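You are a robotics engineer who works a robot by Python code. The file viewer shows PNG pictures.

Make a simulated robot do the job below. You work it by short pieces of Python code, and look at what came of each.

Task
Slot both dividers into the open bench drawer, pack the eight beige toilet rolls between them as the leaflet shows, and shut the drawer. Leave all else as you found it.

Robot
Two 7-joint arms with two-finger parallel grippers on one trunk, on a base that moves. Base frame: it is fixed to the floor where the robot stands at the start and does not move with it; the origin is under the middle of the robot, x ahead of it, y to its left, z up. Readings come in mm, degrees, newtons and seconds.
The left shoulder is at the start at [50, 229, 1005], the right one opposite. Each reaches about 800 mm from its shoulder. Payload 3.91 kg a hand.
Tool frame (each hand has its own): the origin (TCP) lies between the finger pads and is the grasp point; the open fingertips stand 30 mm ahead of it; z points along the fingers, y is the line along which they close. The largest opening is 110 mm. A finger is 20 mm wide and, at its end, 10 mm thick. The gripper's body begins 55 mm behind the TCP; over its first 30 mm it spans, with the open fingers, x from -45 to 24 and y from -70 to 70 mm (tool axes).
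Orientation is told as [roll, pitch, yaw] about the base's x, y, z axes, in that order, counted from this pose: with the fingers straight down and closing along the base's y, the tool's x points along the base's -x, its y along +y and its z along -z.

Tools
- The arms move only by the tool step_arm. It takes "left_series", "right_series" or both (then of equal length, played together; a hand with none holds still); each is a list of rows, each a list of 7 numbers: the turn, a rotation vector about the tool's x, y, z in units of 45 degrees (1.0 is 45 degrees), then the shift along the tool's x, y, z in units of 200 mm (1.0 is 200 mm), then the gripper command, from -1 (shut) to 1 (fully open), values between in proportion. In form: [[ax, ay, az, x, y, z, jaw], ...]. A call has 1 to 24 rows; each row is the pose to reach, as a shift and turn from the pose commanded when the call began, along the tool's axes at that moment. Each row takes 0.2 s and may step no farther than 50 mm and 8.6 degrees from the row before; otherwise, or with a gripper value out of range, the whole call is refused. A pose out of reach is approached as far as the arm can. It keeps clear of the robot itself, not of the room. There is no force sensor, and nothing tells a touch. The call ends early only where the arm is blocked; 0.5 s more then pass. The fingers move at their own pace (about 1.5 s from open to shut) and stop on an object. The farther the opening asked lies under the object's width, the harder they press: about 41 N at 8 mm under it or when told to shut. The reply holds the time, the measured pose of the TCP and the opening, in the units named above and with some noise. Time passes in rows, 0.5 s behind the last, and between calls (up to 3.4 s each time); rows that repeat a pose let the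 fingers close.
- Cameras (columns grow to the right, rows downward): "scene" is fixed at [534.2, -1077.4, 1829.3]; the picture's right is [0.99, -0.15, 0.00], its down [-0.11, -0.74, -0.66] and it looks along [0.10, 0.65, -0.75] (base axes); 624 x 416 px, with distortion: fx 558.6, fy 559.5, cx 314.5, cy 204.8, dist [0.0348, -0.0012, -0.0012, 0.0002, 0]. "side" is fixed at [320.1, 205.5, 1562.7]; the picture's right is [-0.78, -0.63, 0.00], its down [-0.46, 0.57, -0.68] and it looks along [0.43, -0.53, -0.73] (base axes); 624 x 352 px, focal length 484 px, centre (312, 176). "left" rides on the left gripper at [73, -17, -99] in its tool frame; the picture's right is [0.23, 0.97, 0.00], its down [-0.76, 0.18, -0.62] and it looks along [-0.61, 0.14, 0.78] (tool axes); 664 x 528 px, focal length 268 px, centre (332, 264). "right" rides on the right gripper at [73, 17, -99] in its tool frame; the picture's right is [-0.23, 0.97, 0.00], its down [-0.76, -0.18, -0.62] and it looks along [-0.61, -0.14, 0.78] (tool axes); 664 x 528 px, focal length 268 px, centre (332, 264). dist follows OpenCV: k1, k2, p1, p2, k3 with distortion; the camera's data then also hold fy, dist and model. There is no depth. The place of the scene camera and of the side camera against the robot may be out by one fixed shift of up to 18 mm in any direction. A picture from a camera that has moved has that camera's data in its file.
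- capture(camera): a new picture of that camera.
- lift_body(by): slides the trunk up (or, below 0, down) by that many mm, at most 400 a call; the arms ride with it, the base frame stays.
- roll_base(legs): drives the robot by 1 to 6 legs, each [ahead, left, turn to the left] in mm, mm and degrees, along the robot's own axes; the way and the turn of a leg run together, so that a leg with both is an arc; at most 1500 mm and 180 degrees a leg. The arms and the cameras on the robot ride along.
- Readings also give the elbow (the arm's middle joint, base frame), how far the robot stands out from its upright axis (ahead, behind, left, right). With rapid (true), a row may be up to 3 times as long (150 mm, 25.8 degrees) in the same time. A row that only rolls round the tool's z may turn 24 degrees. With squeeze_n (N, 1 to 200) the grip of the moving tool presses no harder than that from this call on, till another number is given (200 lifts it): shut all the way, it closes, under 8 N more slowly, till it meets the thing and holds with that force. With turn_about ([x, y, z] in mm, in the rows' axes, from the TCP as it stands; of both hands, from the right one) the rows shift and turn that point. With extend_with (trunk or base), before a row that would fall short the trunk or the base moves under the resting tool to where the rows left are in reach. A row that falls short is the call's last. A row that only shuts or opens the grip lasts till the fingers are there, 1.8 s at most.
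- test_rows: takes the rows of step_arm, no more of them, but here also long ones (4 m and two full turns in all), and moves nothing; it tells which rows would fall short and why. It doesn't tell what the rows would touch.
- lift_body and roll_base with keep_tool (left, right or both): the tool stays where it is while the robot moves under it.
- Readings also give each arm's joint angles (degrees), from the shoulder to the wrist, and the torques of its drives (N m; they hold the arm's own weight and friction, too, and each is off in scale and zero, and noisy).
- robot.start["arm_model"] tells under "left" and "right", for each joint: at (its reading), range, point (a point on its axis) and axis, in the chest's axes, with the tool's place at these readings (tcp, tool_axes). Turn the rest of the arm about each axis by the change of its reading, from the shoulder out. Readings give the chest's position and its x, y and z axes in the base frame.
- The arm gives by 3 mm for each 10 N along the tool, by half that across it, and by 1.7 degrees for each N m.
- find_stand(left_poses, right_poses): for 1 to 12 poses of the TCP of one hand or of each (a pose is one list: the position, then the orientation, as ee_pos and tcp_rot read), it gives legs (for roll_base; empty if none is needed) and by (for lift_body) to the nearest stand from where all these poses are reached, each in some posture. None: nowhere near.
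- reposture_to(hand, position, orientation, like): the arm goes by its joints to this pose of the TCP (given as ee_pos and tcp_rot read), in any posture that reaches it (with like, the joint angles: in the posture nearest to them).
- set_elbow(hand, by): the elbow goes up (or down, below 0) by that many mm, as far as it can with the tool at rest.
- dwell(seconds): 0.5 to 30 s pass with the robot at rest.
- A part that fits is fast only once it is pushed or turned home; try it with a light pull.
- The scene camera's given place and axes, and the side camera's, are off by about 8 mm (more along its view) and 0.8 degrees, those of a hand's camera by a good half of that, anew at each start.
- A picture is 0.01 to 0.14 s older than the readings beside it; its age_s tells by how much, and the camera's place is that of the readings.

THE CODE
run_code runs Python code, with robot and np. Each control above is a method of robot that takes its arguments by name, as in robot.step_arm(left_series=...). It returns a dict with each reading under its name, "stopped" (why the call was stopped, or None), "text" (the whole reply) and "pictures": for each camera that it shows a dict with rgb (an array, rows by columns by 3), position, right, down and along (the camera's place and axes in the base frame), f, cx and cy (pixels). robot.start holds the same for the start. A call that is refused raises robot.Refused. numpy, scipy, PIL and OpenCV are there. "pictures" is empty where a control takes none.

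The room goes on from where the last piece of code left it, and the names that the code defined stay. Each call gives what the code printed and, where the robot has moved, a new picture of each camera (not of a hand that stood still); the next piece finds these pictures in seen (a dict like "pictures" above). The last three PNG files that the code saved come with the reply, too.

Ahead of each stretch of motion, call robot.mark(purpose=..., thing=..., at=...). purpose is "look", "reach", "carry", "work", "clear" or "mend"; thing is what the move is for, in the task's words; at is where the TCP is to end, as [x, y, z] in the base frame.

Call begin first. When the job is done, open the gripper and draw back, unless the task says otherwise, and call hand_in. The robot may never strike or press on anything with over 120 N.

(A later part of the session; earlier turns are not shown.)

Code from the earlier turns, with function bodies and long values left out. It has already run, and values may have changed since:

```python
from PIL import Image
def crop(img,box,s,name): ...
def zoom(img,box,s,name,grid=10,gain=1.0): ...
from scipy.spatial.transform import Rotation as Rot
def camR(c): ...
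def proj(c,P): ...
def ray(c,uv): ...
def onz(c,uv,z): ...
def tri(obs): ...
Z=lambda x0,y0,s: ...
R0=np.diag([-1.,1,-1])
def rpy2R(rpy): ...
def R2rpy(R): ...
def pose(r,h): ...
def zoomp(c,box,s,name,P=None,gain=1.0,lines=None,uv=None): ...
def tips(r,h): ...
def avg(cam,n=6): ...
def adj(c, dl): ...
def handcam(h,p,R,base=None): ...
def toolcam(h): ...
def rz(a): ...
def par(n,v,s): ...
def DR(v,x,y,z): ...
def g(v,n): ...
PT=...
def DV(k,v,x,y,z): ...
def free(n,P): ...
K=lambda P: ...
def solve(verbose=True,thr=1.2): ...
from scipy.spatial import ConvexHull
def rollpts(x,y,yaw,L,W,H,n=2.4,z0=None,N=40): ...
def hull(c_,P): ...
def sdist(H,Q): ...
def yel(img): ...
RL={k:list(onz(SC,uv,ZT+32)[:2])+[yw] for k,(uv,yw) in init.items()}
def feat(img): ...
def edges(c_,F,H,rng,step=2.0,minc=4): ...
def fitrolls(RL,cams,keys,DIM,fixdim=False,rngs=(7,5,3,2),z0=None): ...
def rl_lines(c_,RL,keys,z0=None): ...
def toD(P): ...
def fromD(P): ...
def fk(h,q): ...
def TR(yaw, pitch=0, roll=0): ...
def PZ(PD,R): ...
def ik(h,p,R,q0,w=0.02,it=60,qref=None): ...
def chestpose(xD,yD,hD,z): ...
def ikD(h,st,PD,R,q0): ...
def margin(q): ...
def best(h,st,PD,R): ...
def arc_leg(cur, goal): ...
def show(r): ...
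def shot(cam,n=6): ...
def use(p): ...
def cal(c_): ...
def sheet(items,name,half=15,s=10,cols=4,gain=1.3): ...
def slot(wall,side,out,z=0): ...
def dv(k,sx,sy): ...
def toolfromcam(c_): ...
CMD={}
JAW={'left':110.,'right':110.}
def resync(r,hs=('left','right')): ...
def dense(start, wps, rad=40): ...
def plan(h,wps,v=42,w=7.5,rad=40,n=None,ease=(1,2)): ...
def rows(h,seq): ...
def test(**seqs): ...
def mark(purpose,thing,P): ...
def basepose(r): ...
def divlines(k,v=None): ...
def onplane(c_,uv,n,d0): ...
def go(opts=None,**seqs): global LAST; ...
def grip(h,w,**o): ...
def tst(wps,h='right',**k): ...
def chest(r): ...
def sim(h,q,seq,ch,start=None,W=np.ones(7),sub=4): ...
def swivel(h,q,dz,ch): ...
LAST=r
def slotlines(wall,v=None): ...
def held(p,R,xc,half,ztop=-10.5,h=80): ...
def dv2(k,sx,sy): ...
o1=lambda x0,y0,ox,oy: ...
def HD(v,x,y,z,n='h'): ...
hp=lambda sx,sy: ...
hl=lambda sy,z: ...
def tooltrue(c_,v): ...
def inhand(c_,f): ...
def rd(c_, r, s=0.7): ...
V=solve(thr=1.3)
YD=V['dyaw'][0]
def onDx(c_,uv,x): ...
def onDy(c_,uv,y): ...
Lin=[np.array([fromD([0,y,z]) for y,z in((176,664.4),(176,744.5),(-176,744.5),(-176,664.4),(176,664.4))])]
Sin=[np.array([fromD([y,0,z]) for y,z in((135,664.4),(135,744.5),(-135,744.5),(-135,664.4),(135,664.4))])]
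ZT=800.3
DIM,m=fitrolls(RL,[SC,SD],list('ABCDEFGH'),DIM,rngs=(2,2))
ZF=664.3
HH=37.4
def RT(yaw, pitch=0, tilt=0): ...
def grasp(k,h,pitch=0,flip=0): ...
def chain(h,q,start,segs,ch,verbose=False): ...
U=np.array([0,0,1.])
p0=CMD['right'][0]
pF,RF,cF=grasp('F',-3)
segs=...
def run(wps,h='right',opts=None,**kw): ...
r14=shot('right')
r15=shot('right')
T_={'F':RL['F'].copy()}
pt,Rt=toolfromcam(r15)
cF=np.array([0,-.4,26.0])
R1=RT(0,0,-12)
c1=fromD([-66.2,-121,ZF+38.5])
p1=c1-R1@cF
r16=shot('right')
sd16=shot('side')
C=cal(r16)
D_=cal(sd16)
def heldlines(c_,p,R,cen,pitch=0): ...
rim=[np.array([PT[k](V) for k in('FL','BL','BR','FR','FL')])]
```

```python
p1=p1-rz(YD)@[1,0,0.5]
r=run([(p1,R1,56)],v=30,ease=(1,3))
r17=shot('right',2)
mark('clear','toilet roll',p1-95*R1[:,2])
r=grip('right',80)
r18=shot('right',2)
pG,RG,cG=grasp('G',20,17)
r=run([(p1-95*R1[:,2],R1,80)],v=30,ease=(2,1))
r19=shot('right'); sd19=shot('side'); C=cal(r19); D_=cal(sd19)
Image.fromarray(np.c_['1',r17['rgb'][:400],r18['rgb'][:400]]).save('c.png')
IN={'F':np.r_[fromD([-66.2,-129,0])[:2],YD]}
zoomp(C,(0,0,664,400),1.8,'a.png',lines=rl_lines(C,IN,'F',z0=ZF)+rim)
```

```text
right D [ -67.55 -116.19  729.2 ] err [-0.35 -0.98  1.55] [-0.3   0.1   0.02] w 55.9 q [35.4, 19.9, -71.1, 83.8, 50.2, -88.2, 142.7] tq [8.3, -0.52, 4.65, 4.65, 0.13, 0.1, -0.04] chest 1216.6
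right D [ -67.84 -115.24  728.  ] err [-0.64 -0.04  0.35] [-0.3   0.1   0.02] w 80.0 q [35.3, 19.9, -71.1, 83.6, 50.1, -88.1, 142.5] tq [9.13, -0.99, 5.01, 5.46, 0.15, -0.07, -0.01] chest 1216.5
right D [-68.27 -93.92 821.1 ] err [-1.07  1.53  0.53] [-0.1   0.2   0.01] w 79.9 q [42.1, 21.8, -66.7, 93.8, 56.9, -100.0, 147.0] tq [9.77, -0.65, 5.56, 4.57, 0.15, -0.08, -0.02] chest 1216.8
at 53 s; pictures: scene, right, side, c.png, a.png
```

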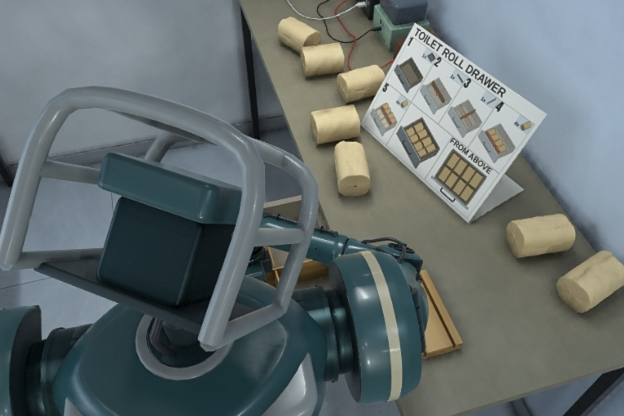

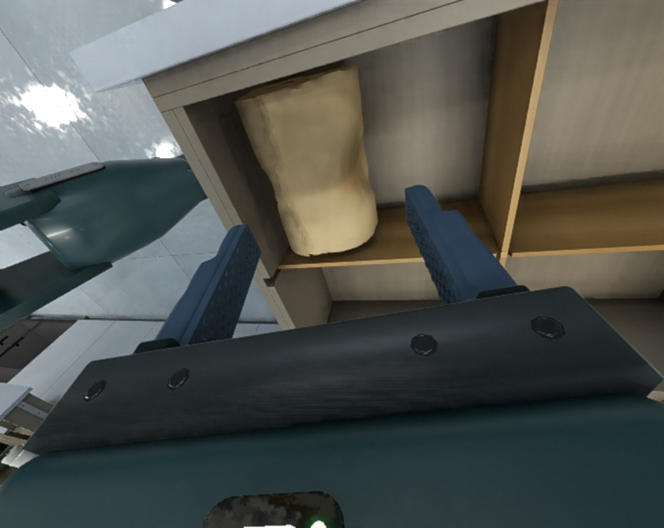

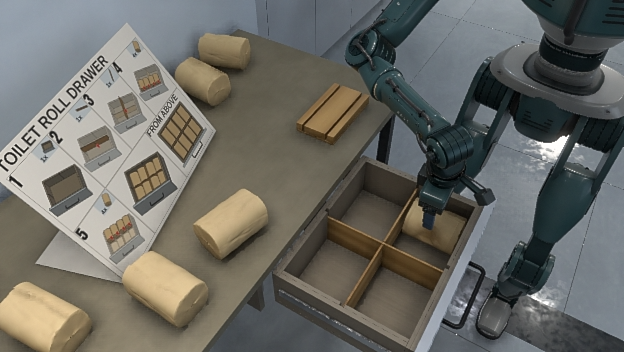

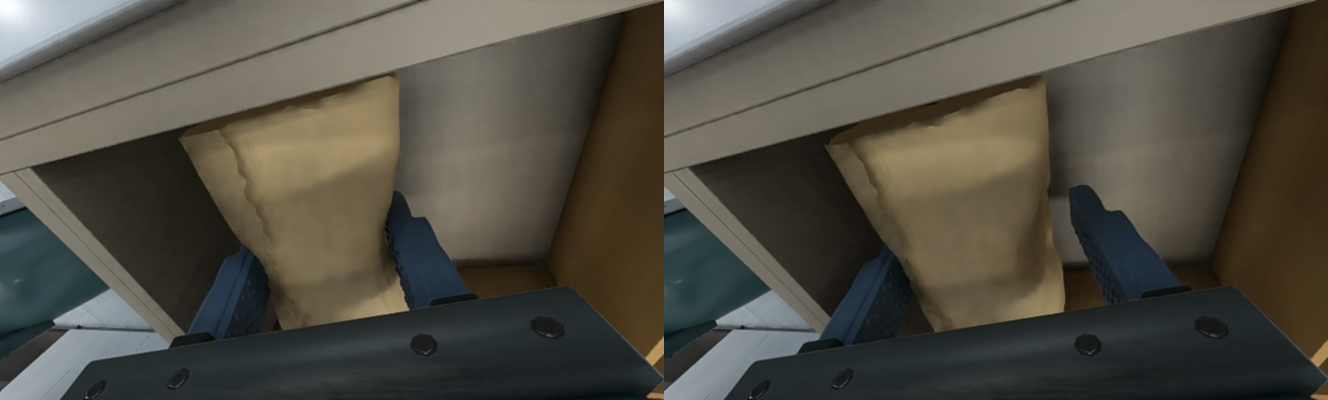

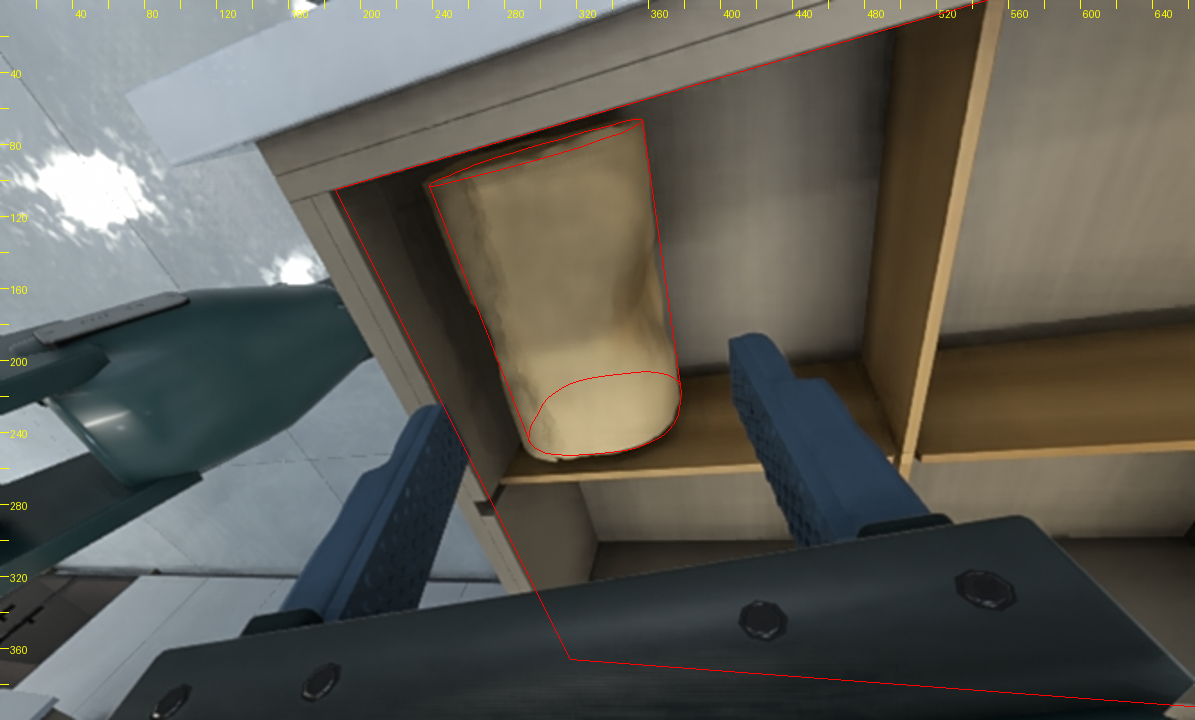

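```python
mark('reach','toilet roll',pG)
r=run([(fromD([20,-100,890]),RT(-1,4,-5),90),(fromD([200,-115,915]),RT(-4,12),96),(pG-50*RG[:,2],RG,96),(pG,RG,96)],rad=[60,80,30],ease=(1,3))
r20=shot('right'); sd20=shot('side'); C=cal(r20)
C['es']=3; T_={'G':RL['G'].copy()}
print(fitrolls(T_,[C],['G'],DIM,fixdim=True,rngs=(4,3,2)),T_['G']-RL['G'])
pt,Rt=toolfromcam(r20); print('centre in tool',Rt.T@(np.r_[T_['G'][:2],ZT+HH]-pt),cG)
zoomp(C,(0,0,664,400),1.8,'a.png',lines=rl_lines(C,T_,'G'))
zoom(sd20['rgb'],(370,170,490,290),7,'b.png',gain=1.6)
```

```text
right D [ 571.58 -138.5   885.2 ] err [ 0.21  0.24 -1.19] [-0.09  0.11  0.03] w 96.2 q [40.8, 72.1, -50.3, 51.8, 67.5, -69.2, 70.9] tq [6.6, 9.04, 5.67, 0.67, -0.4, 0.09, 0.02] chest 1219.2
(array([113.76,  77.87,  74.83,   2.8 ]), np.float64(0.8263928261986396)) [ 0.11 -2.21 -0.98]
centre in tool [ 5.56 -1.5  47.65] [ 5.85 -0.   49.13]
at 57 s; pictures: scene, right, side, a.png, b.png
```

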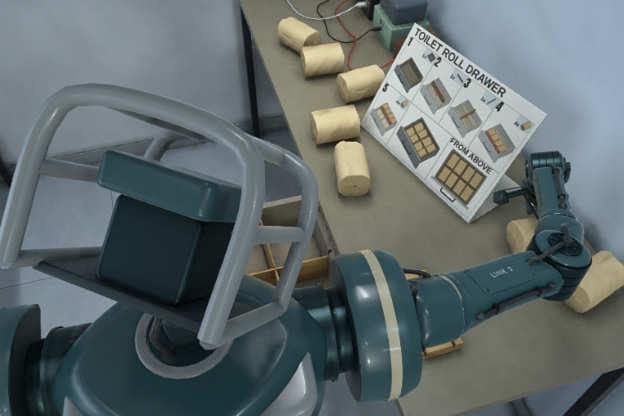

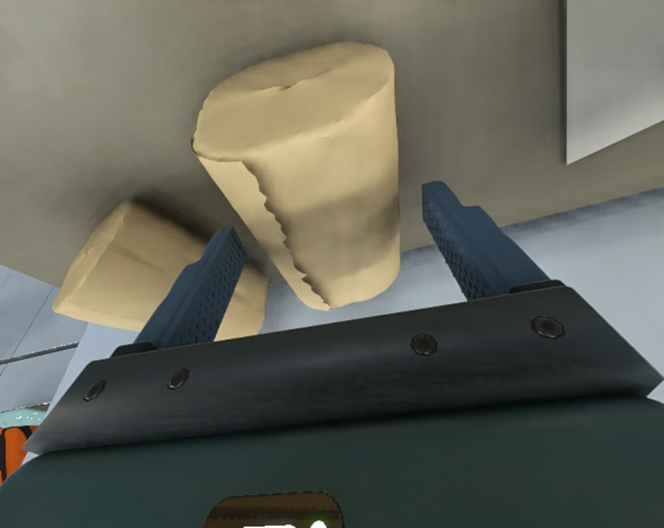

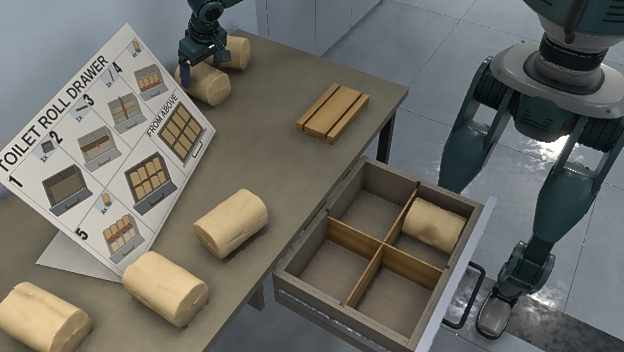

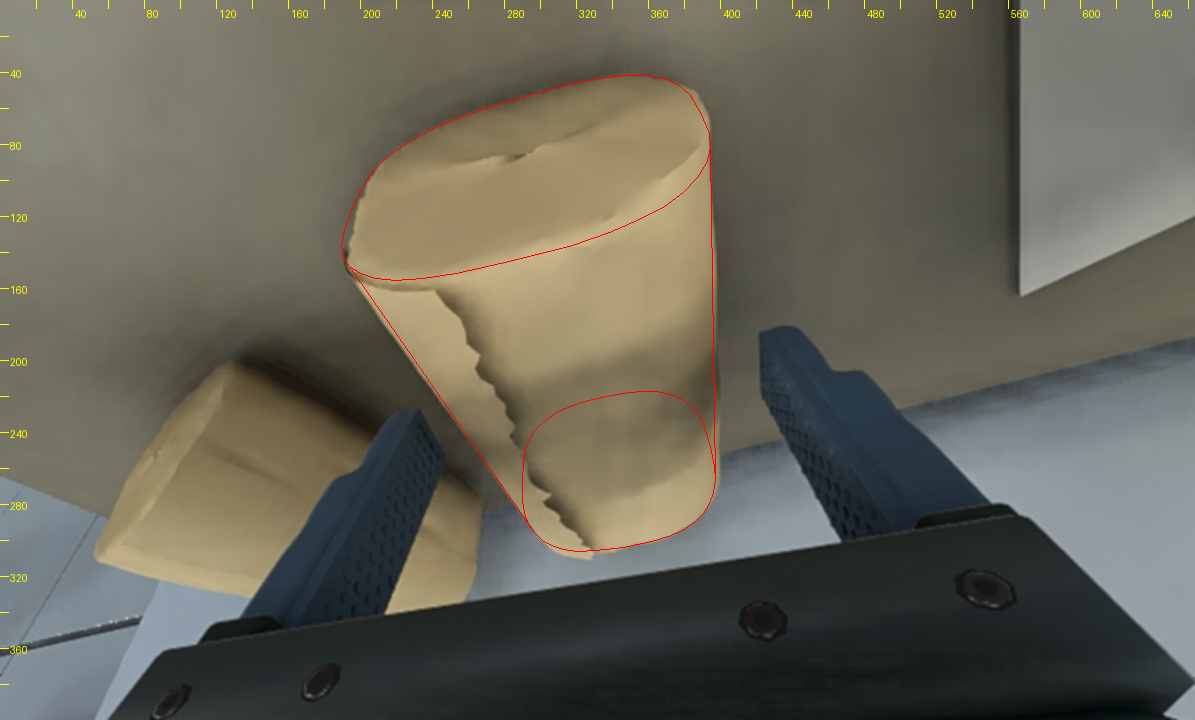

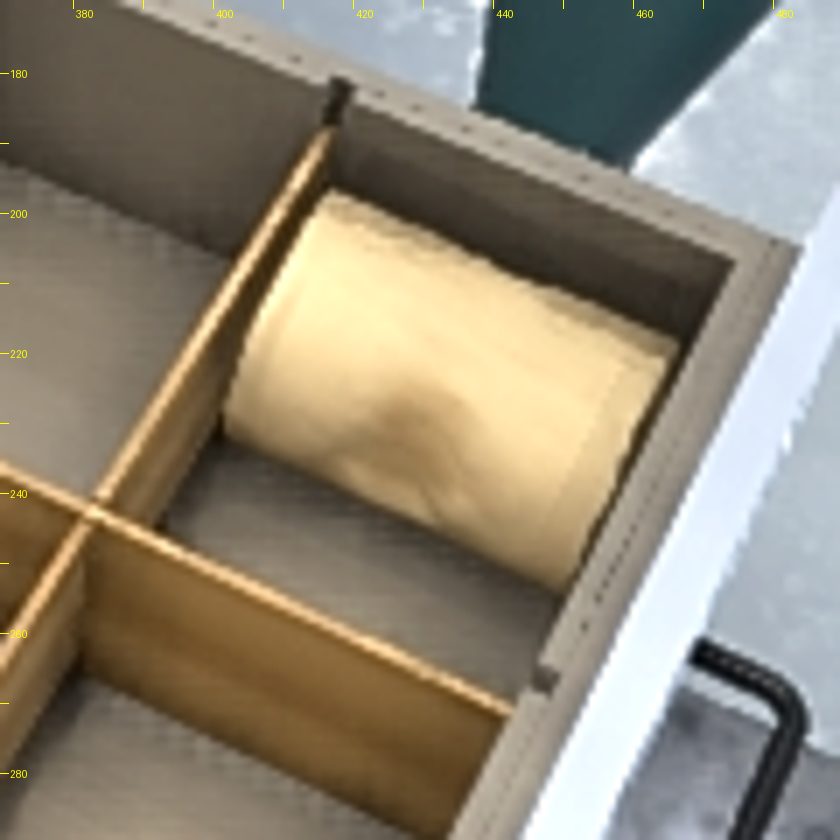

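```python
r=grip('right',56,squeeze_n=6)
r21=shot('right'); C=cal(r21)
zoomp(C,(100,0,564,400),2.5,'a.png',lines=rl_lines(C,T_,'G'))
```

```text
right D [ 571.92 -138.14  885.2 ] err [ 0.56  0.6  -1.19] [-0.11 -0.09 -0.07] w 56.0 q [41.0, 71.9, -50.3, 51.5, 67.3, -69.4, 70.8] tq [7.19, 8.5, 5.88, 0.49, -0.33, 0.14, -0.06] chest 1219.2
at 61 s; pictures: scene, right, side, a.png
```

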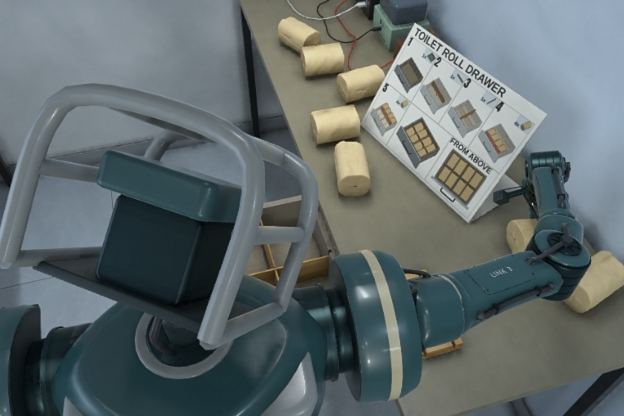

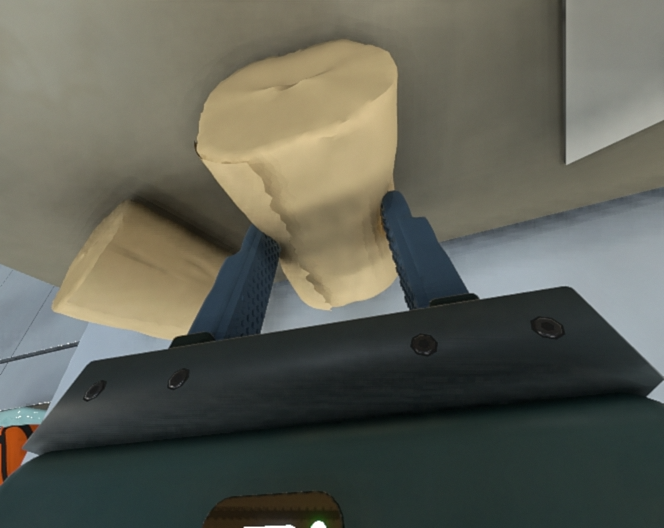

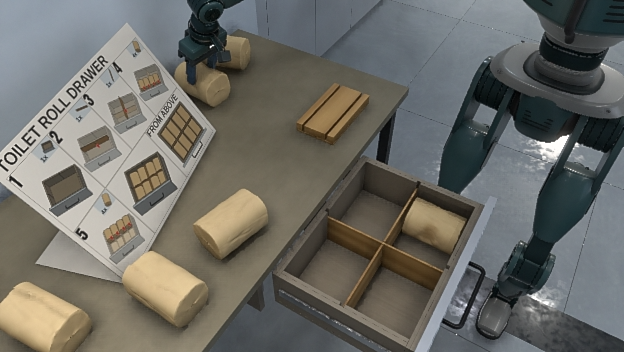

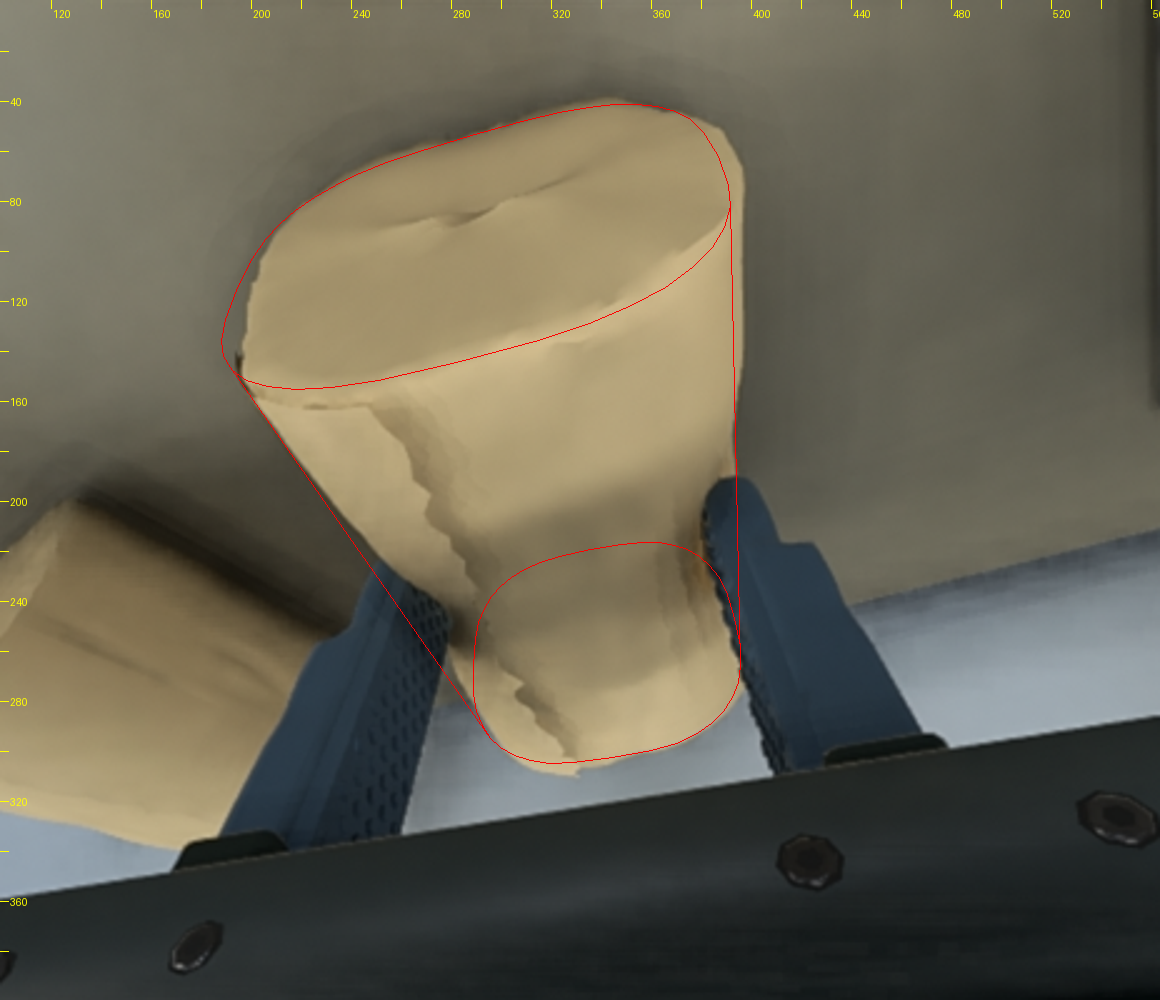

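```python
cG=np.array([5.6,0,47.8])
R2=RT(0,17); c2=fromD([-66.2,-47,ZF+HH]); p2=c2-R2@cG
mark('carry','toilet roll',p2)
r=run([(pG+rz(YD)@[-8,0,40],RG,56)],v=20,ease=(2,1))
r22=shot('right'); sd22=shot('side'); C=cal(r22)
zoomp(C,(100,0,564,400),2.5,'a.png',lines=heldlines(C,*toolfromcam(r22),cG,17))
```

```text
right D [ 563.96 -138.15  925.  ] err [ 0.6   0.6  -1.39] [-0.1   0.01 -0.07] w 55.8 q [42.1, 76.3, -48.8, 58.8, 67.6, -74.4, 73.3] tq [7.52, 8.65, 7.17, -0.17, -0.51, 0.0, -0.07] chest 1219.2
at 62 s; pictures: scene, right, side, a.png
```

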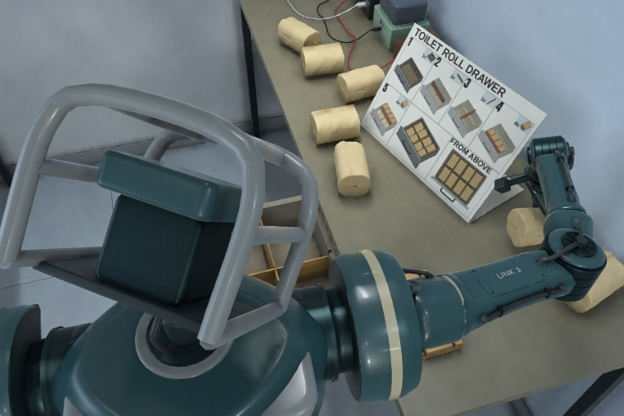

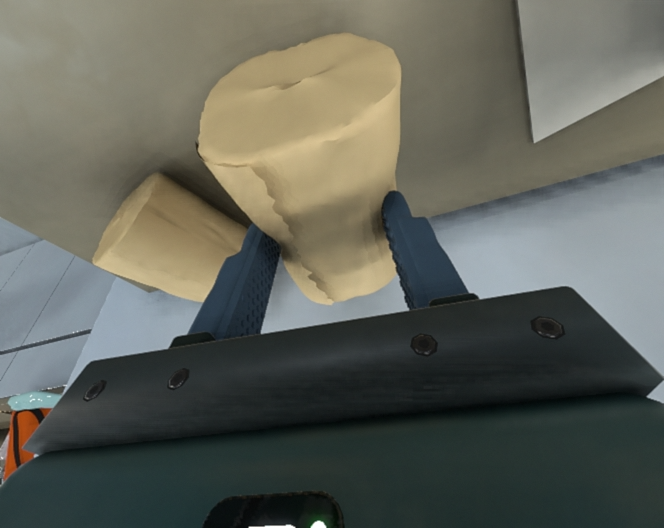

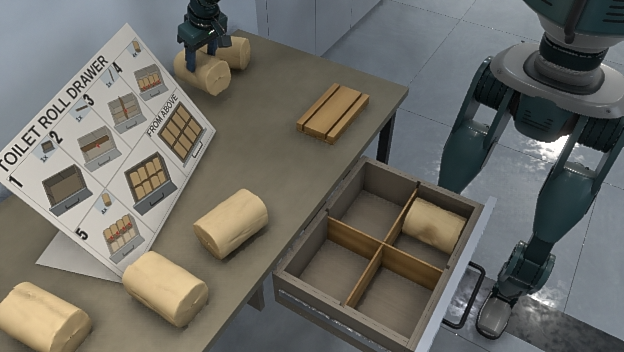

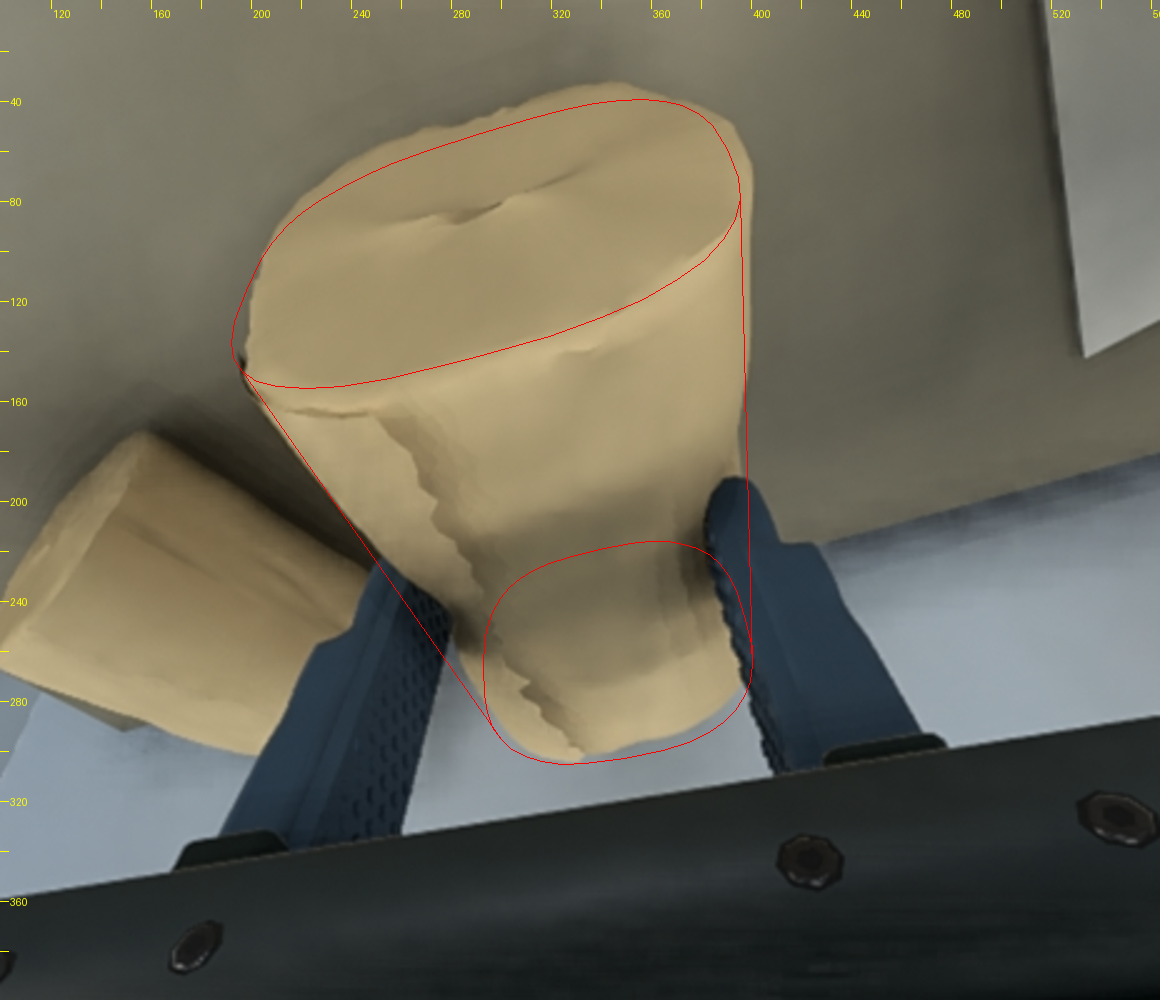

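```python
cG=np.array([6.6,0,48.5]); R2=RT(0,19.5); p2=c2-R2@cG
r=run([(fromD([170,-110,932]),RT(-2,17),56),(p2+140*U,R2,56),(p2+108*U,R2,56)],v=40,rad=[80,30],ease=(2,3))
r23=shot('right'); sd23=shot('side'); C=cal(r23); D_=cal(sd23)
zoomp(C,(0,0,664,400),1.8,'a.png',lines=heldlines(C,*toolfromcam(r23),cG,19.5)+rim)
zoomp(D_,(340,130,500,290),6,'b.png',lines=heldlines(D_,*toolfromcam(r23),cG,19.5),gain=1.4)
```

```text
right D [-74.85 -46.93 857.7 ] err [1.32 0.07 0.08] [-0.19  0.1  -0.25] w 55.8 q [56.5, 12.9, -80.9, 88.2, 50.0, -107.4, 156.4] tq [11.49, -0.87, 6.94, 4.17, -0.22, -0.27, 0.01] chest 1217.0
at 66 s; pictures: scene, right, side, a.png, b.png
```

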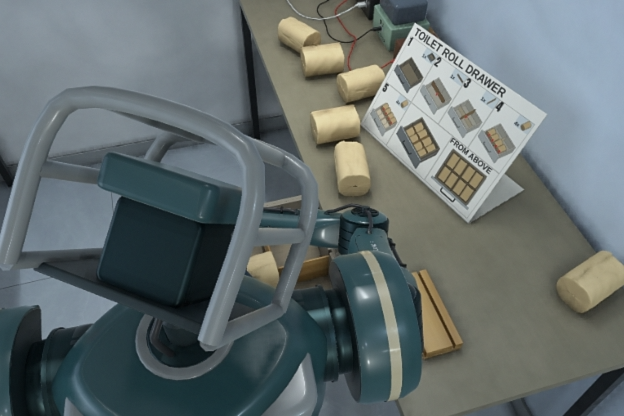

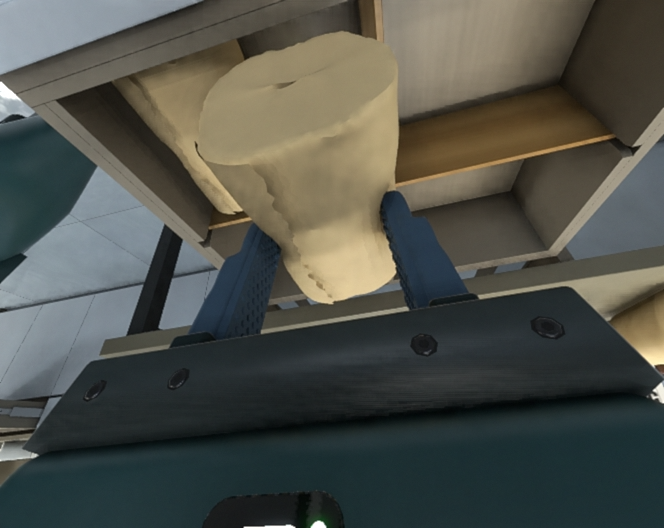

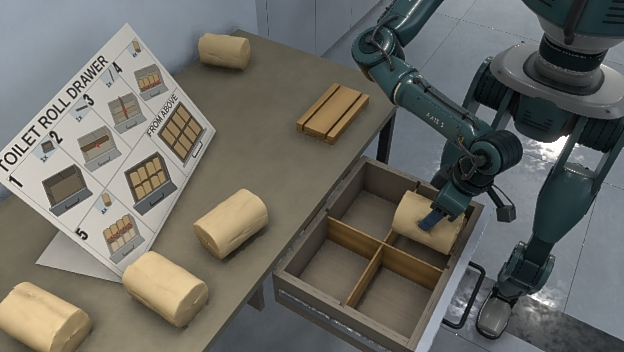

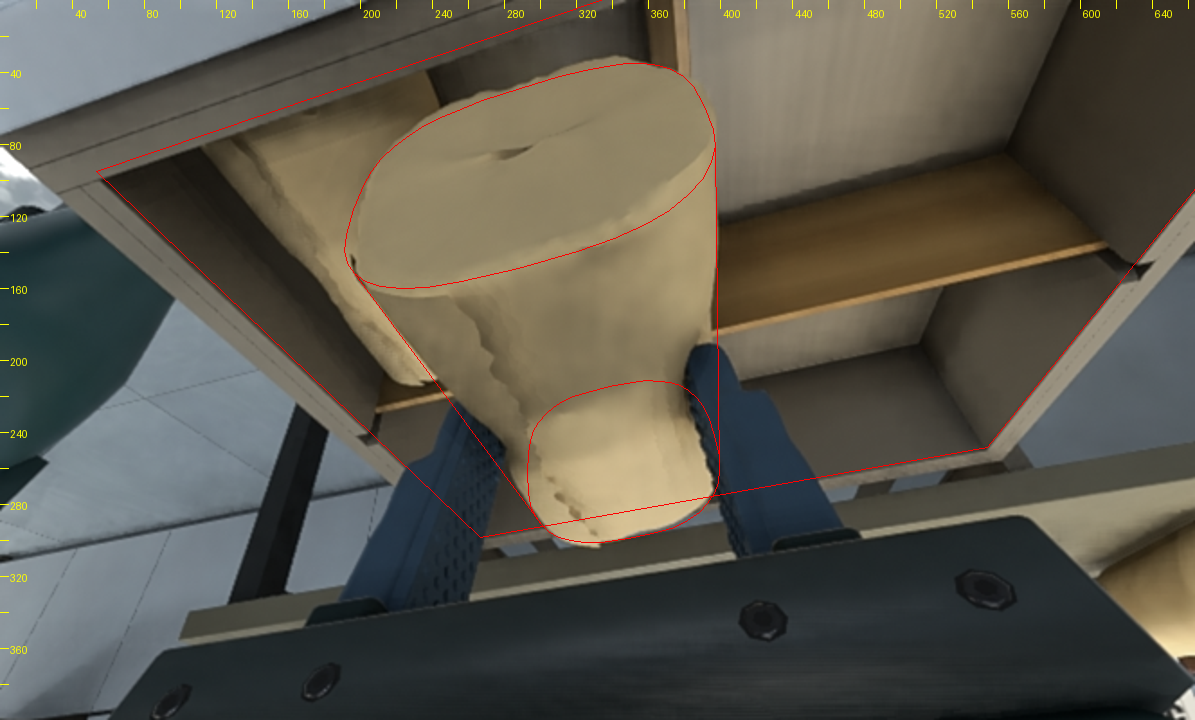

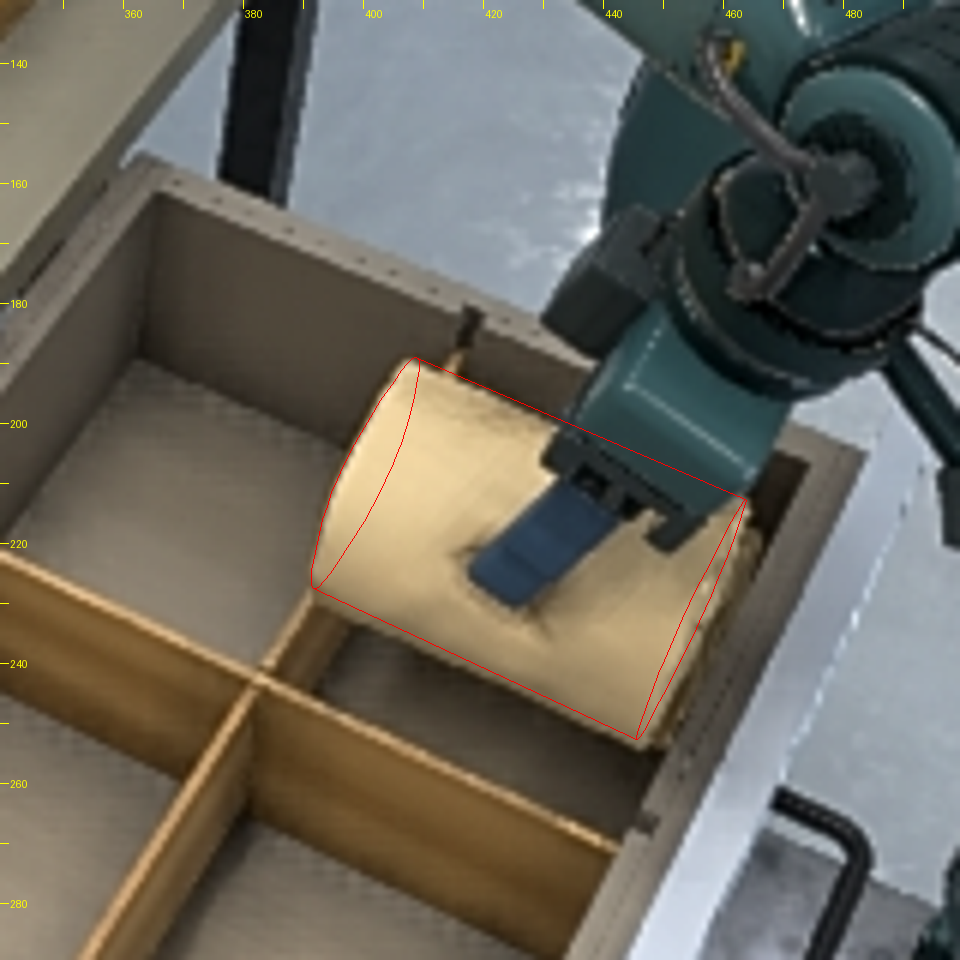

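```python
p2=p2+rz(YD)@[0,-1,1]
r=run([(p2,R2,56)],v=26,ease=(1,3))
r24=shot('right',2); sd24=shot('side',3)
mark('clear','toilet roll',p2+70*U)
r=grip('right',72)
r25=shot('right',2)
r=run([(p2+8*U,R2,74),(p2+75*U-rz(YD)@[8,0,0],R2,80)],v=28,ease=(2,1),rad=0)
r26=shot('right'); sd26=shot('side'); C=cal(r26); D_=cal(sd26)
Image.fromarray(np.c_['1',r24['rgb'][:400],r25['rgb'][:400]]).save('c.png')
IN={'F':np.r_[fromD([-66.2,-130,0])[:2],YD],'G':np.r_[fromD([-66.2,-47,0])[:2],YD]}
zoomp(C,(0,0,664,400),1.8,'a.png',lines=rl_lines(C,IN,'FG',z0=ZF)+rim)
```

```text
right D [-75.11 -48.21 750.8 ] err [ 1.06 -0.21  0.18] [ 0.    0.3  -0.29] w 55.8 q [49.0, 8.9, -86.2, 72.3, 42.8, -92.9, 152.7] tq [10.07, -1.11, 5.17, 4.14, -0.25, -0.21, 0.03] chest 1218.8
right D [-74.97 -48.73 750.9 ] err [ 1.2  -0.73  0.28] [ 0.    0.3  -0.29] w 71.7 q [49.0, 8.9, -86.2, 72.4, 42.8, -93.0, 152.7] tq [10.5, -1.63, 5.6, 3.68, -0.42, -0.11, 0.0] chest 1218.7
right D [-83.34 -48.78 823.9 ] err [ 0.82 -0.78 -1.72] [-0.66  0.1  -0.12] w 79.0 q [53.9, 10.8, -82.9, 83.3, 47.7, -103.7, 155.7] tq [13.34, -1.43, 7.77, 4.32, -1.06, 0.04, -0.01] chest 1216.7
at 71 s; pictures: scene, right, side, c.png, a.png
```

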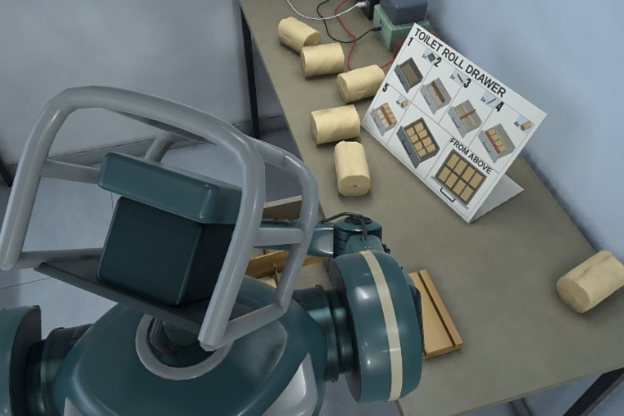

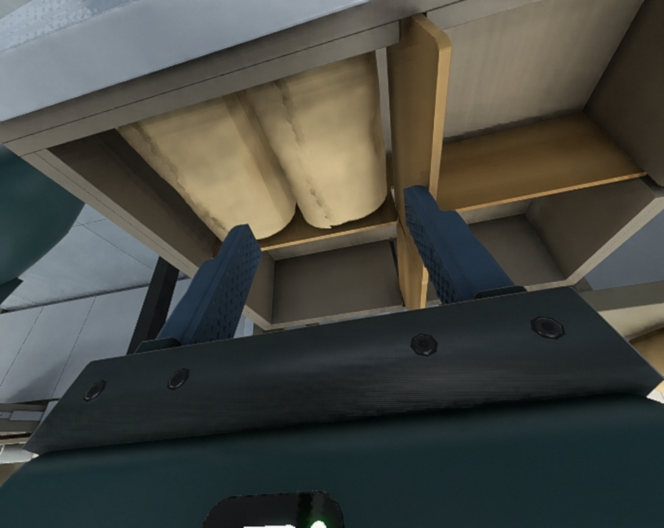

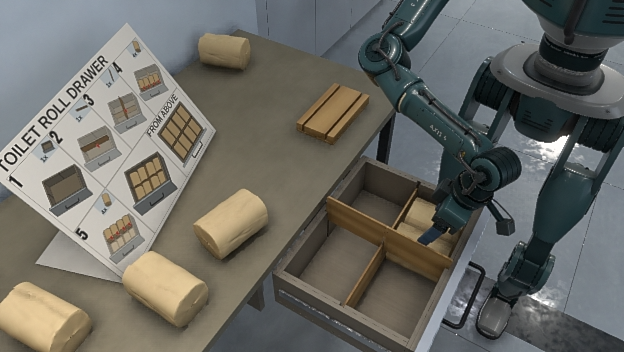

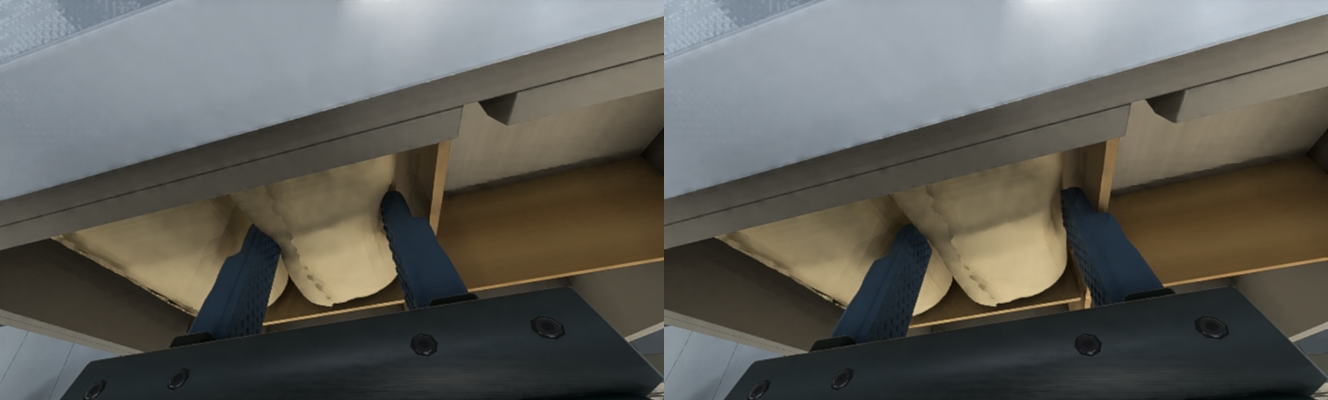

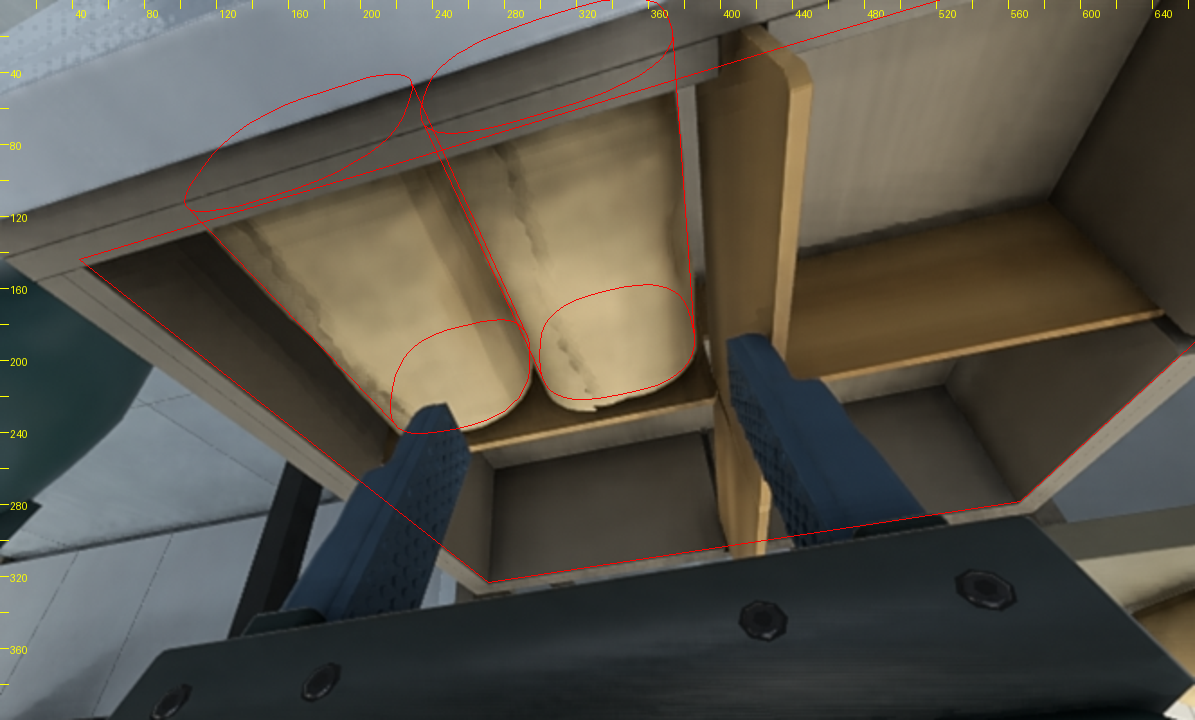

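```python
zoomp(D_,(270,140,500,352),5,'a.png',lines=rim+Lin+[Sin[0]+[0,0,55]],gain=1.5)
zoom(r26['rgb'],(340,0,500,330),4,'b.png',gain=1.5)
```

```text
at 71 s; pictures: a.png, b.png
```

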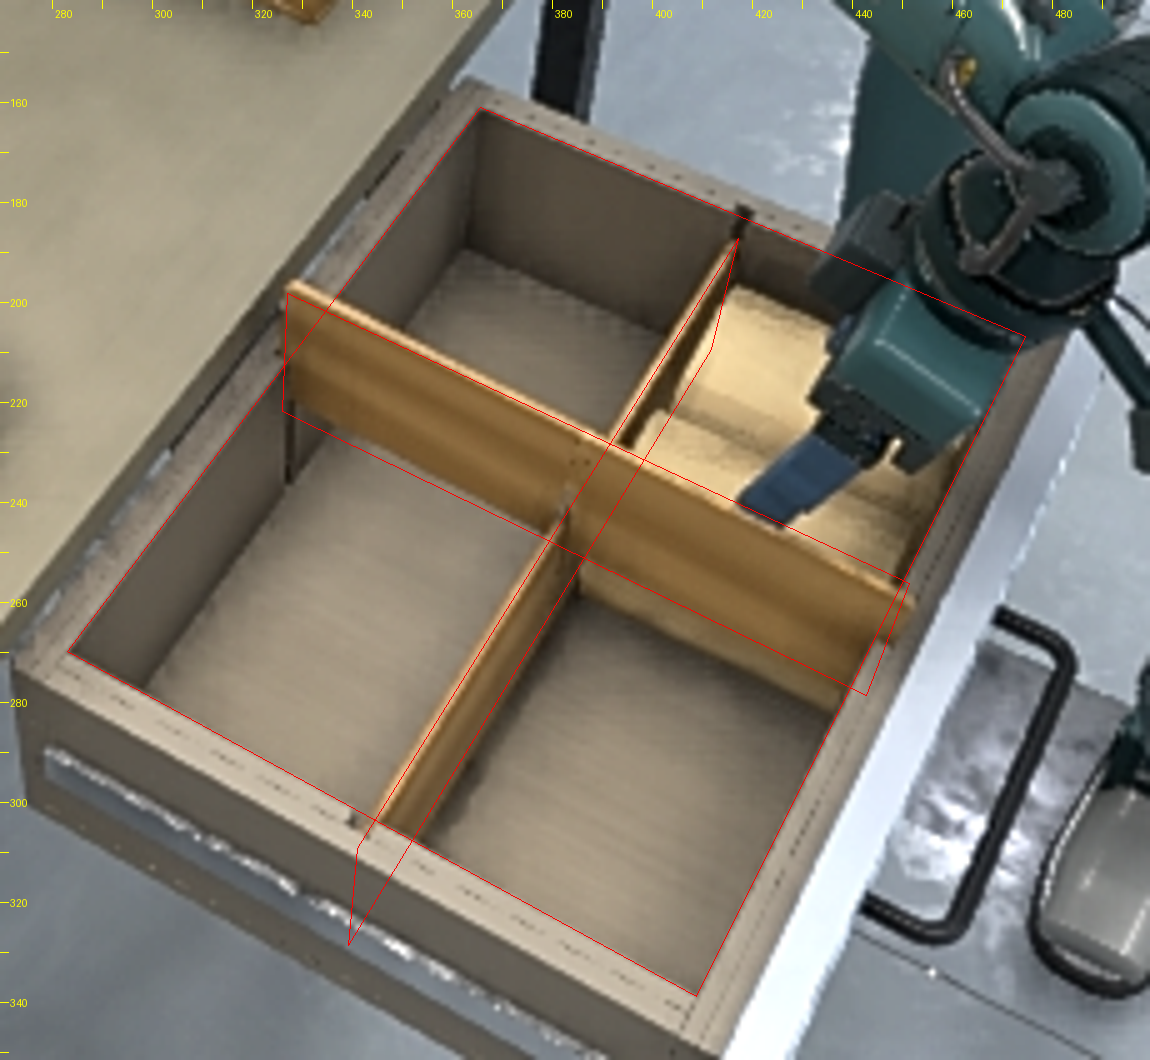

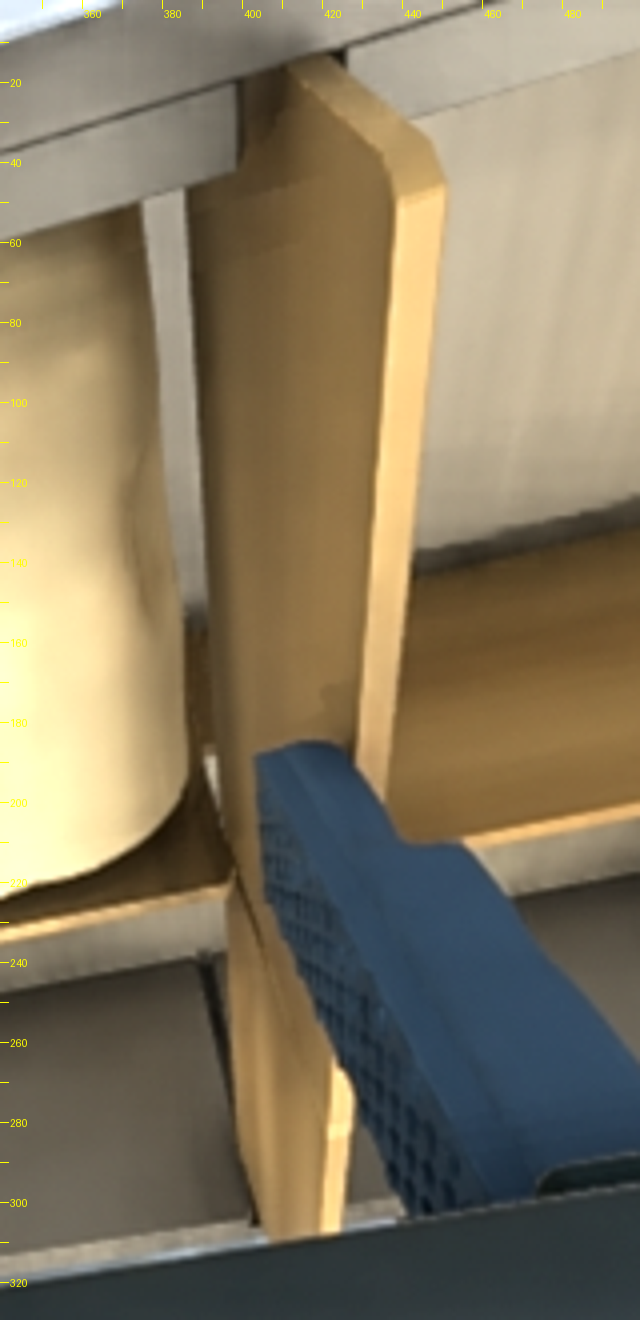

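```python
mark('mend','short divider',fromD([31,0,735]))
r=grip('right',30,squeeze_n=20)
r27=shot('right'); sd27=shot('side'); D_=cal(sd27)
zoomp(D_,(270,140,500,352),5,'a.png',lines=Lin+Sin,gain=1.5)
```

```text
right D [-84.3  -47.55 825.2 ] err [-0.13  0.45 -0.42] [-0.19  0.   -0.35] w 30.6 q [54.2, 10.7, -82.8, 83.3, 47.4, -103.8, 155.8] tq [10.63, -1.47, 6.15, 4.08, -0.2, -0.21, -0.01] chest 1216.7
at 73 s; pictures: scene, right, side, a.png
```

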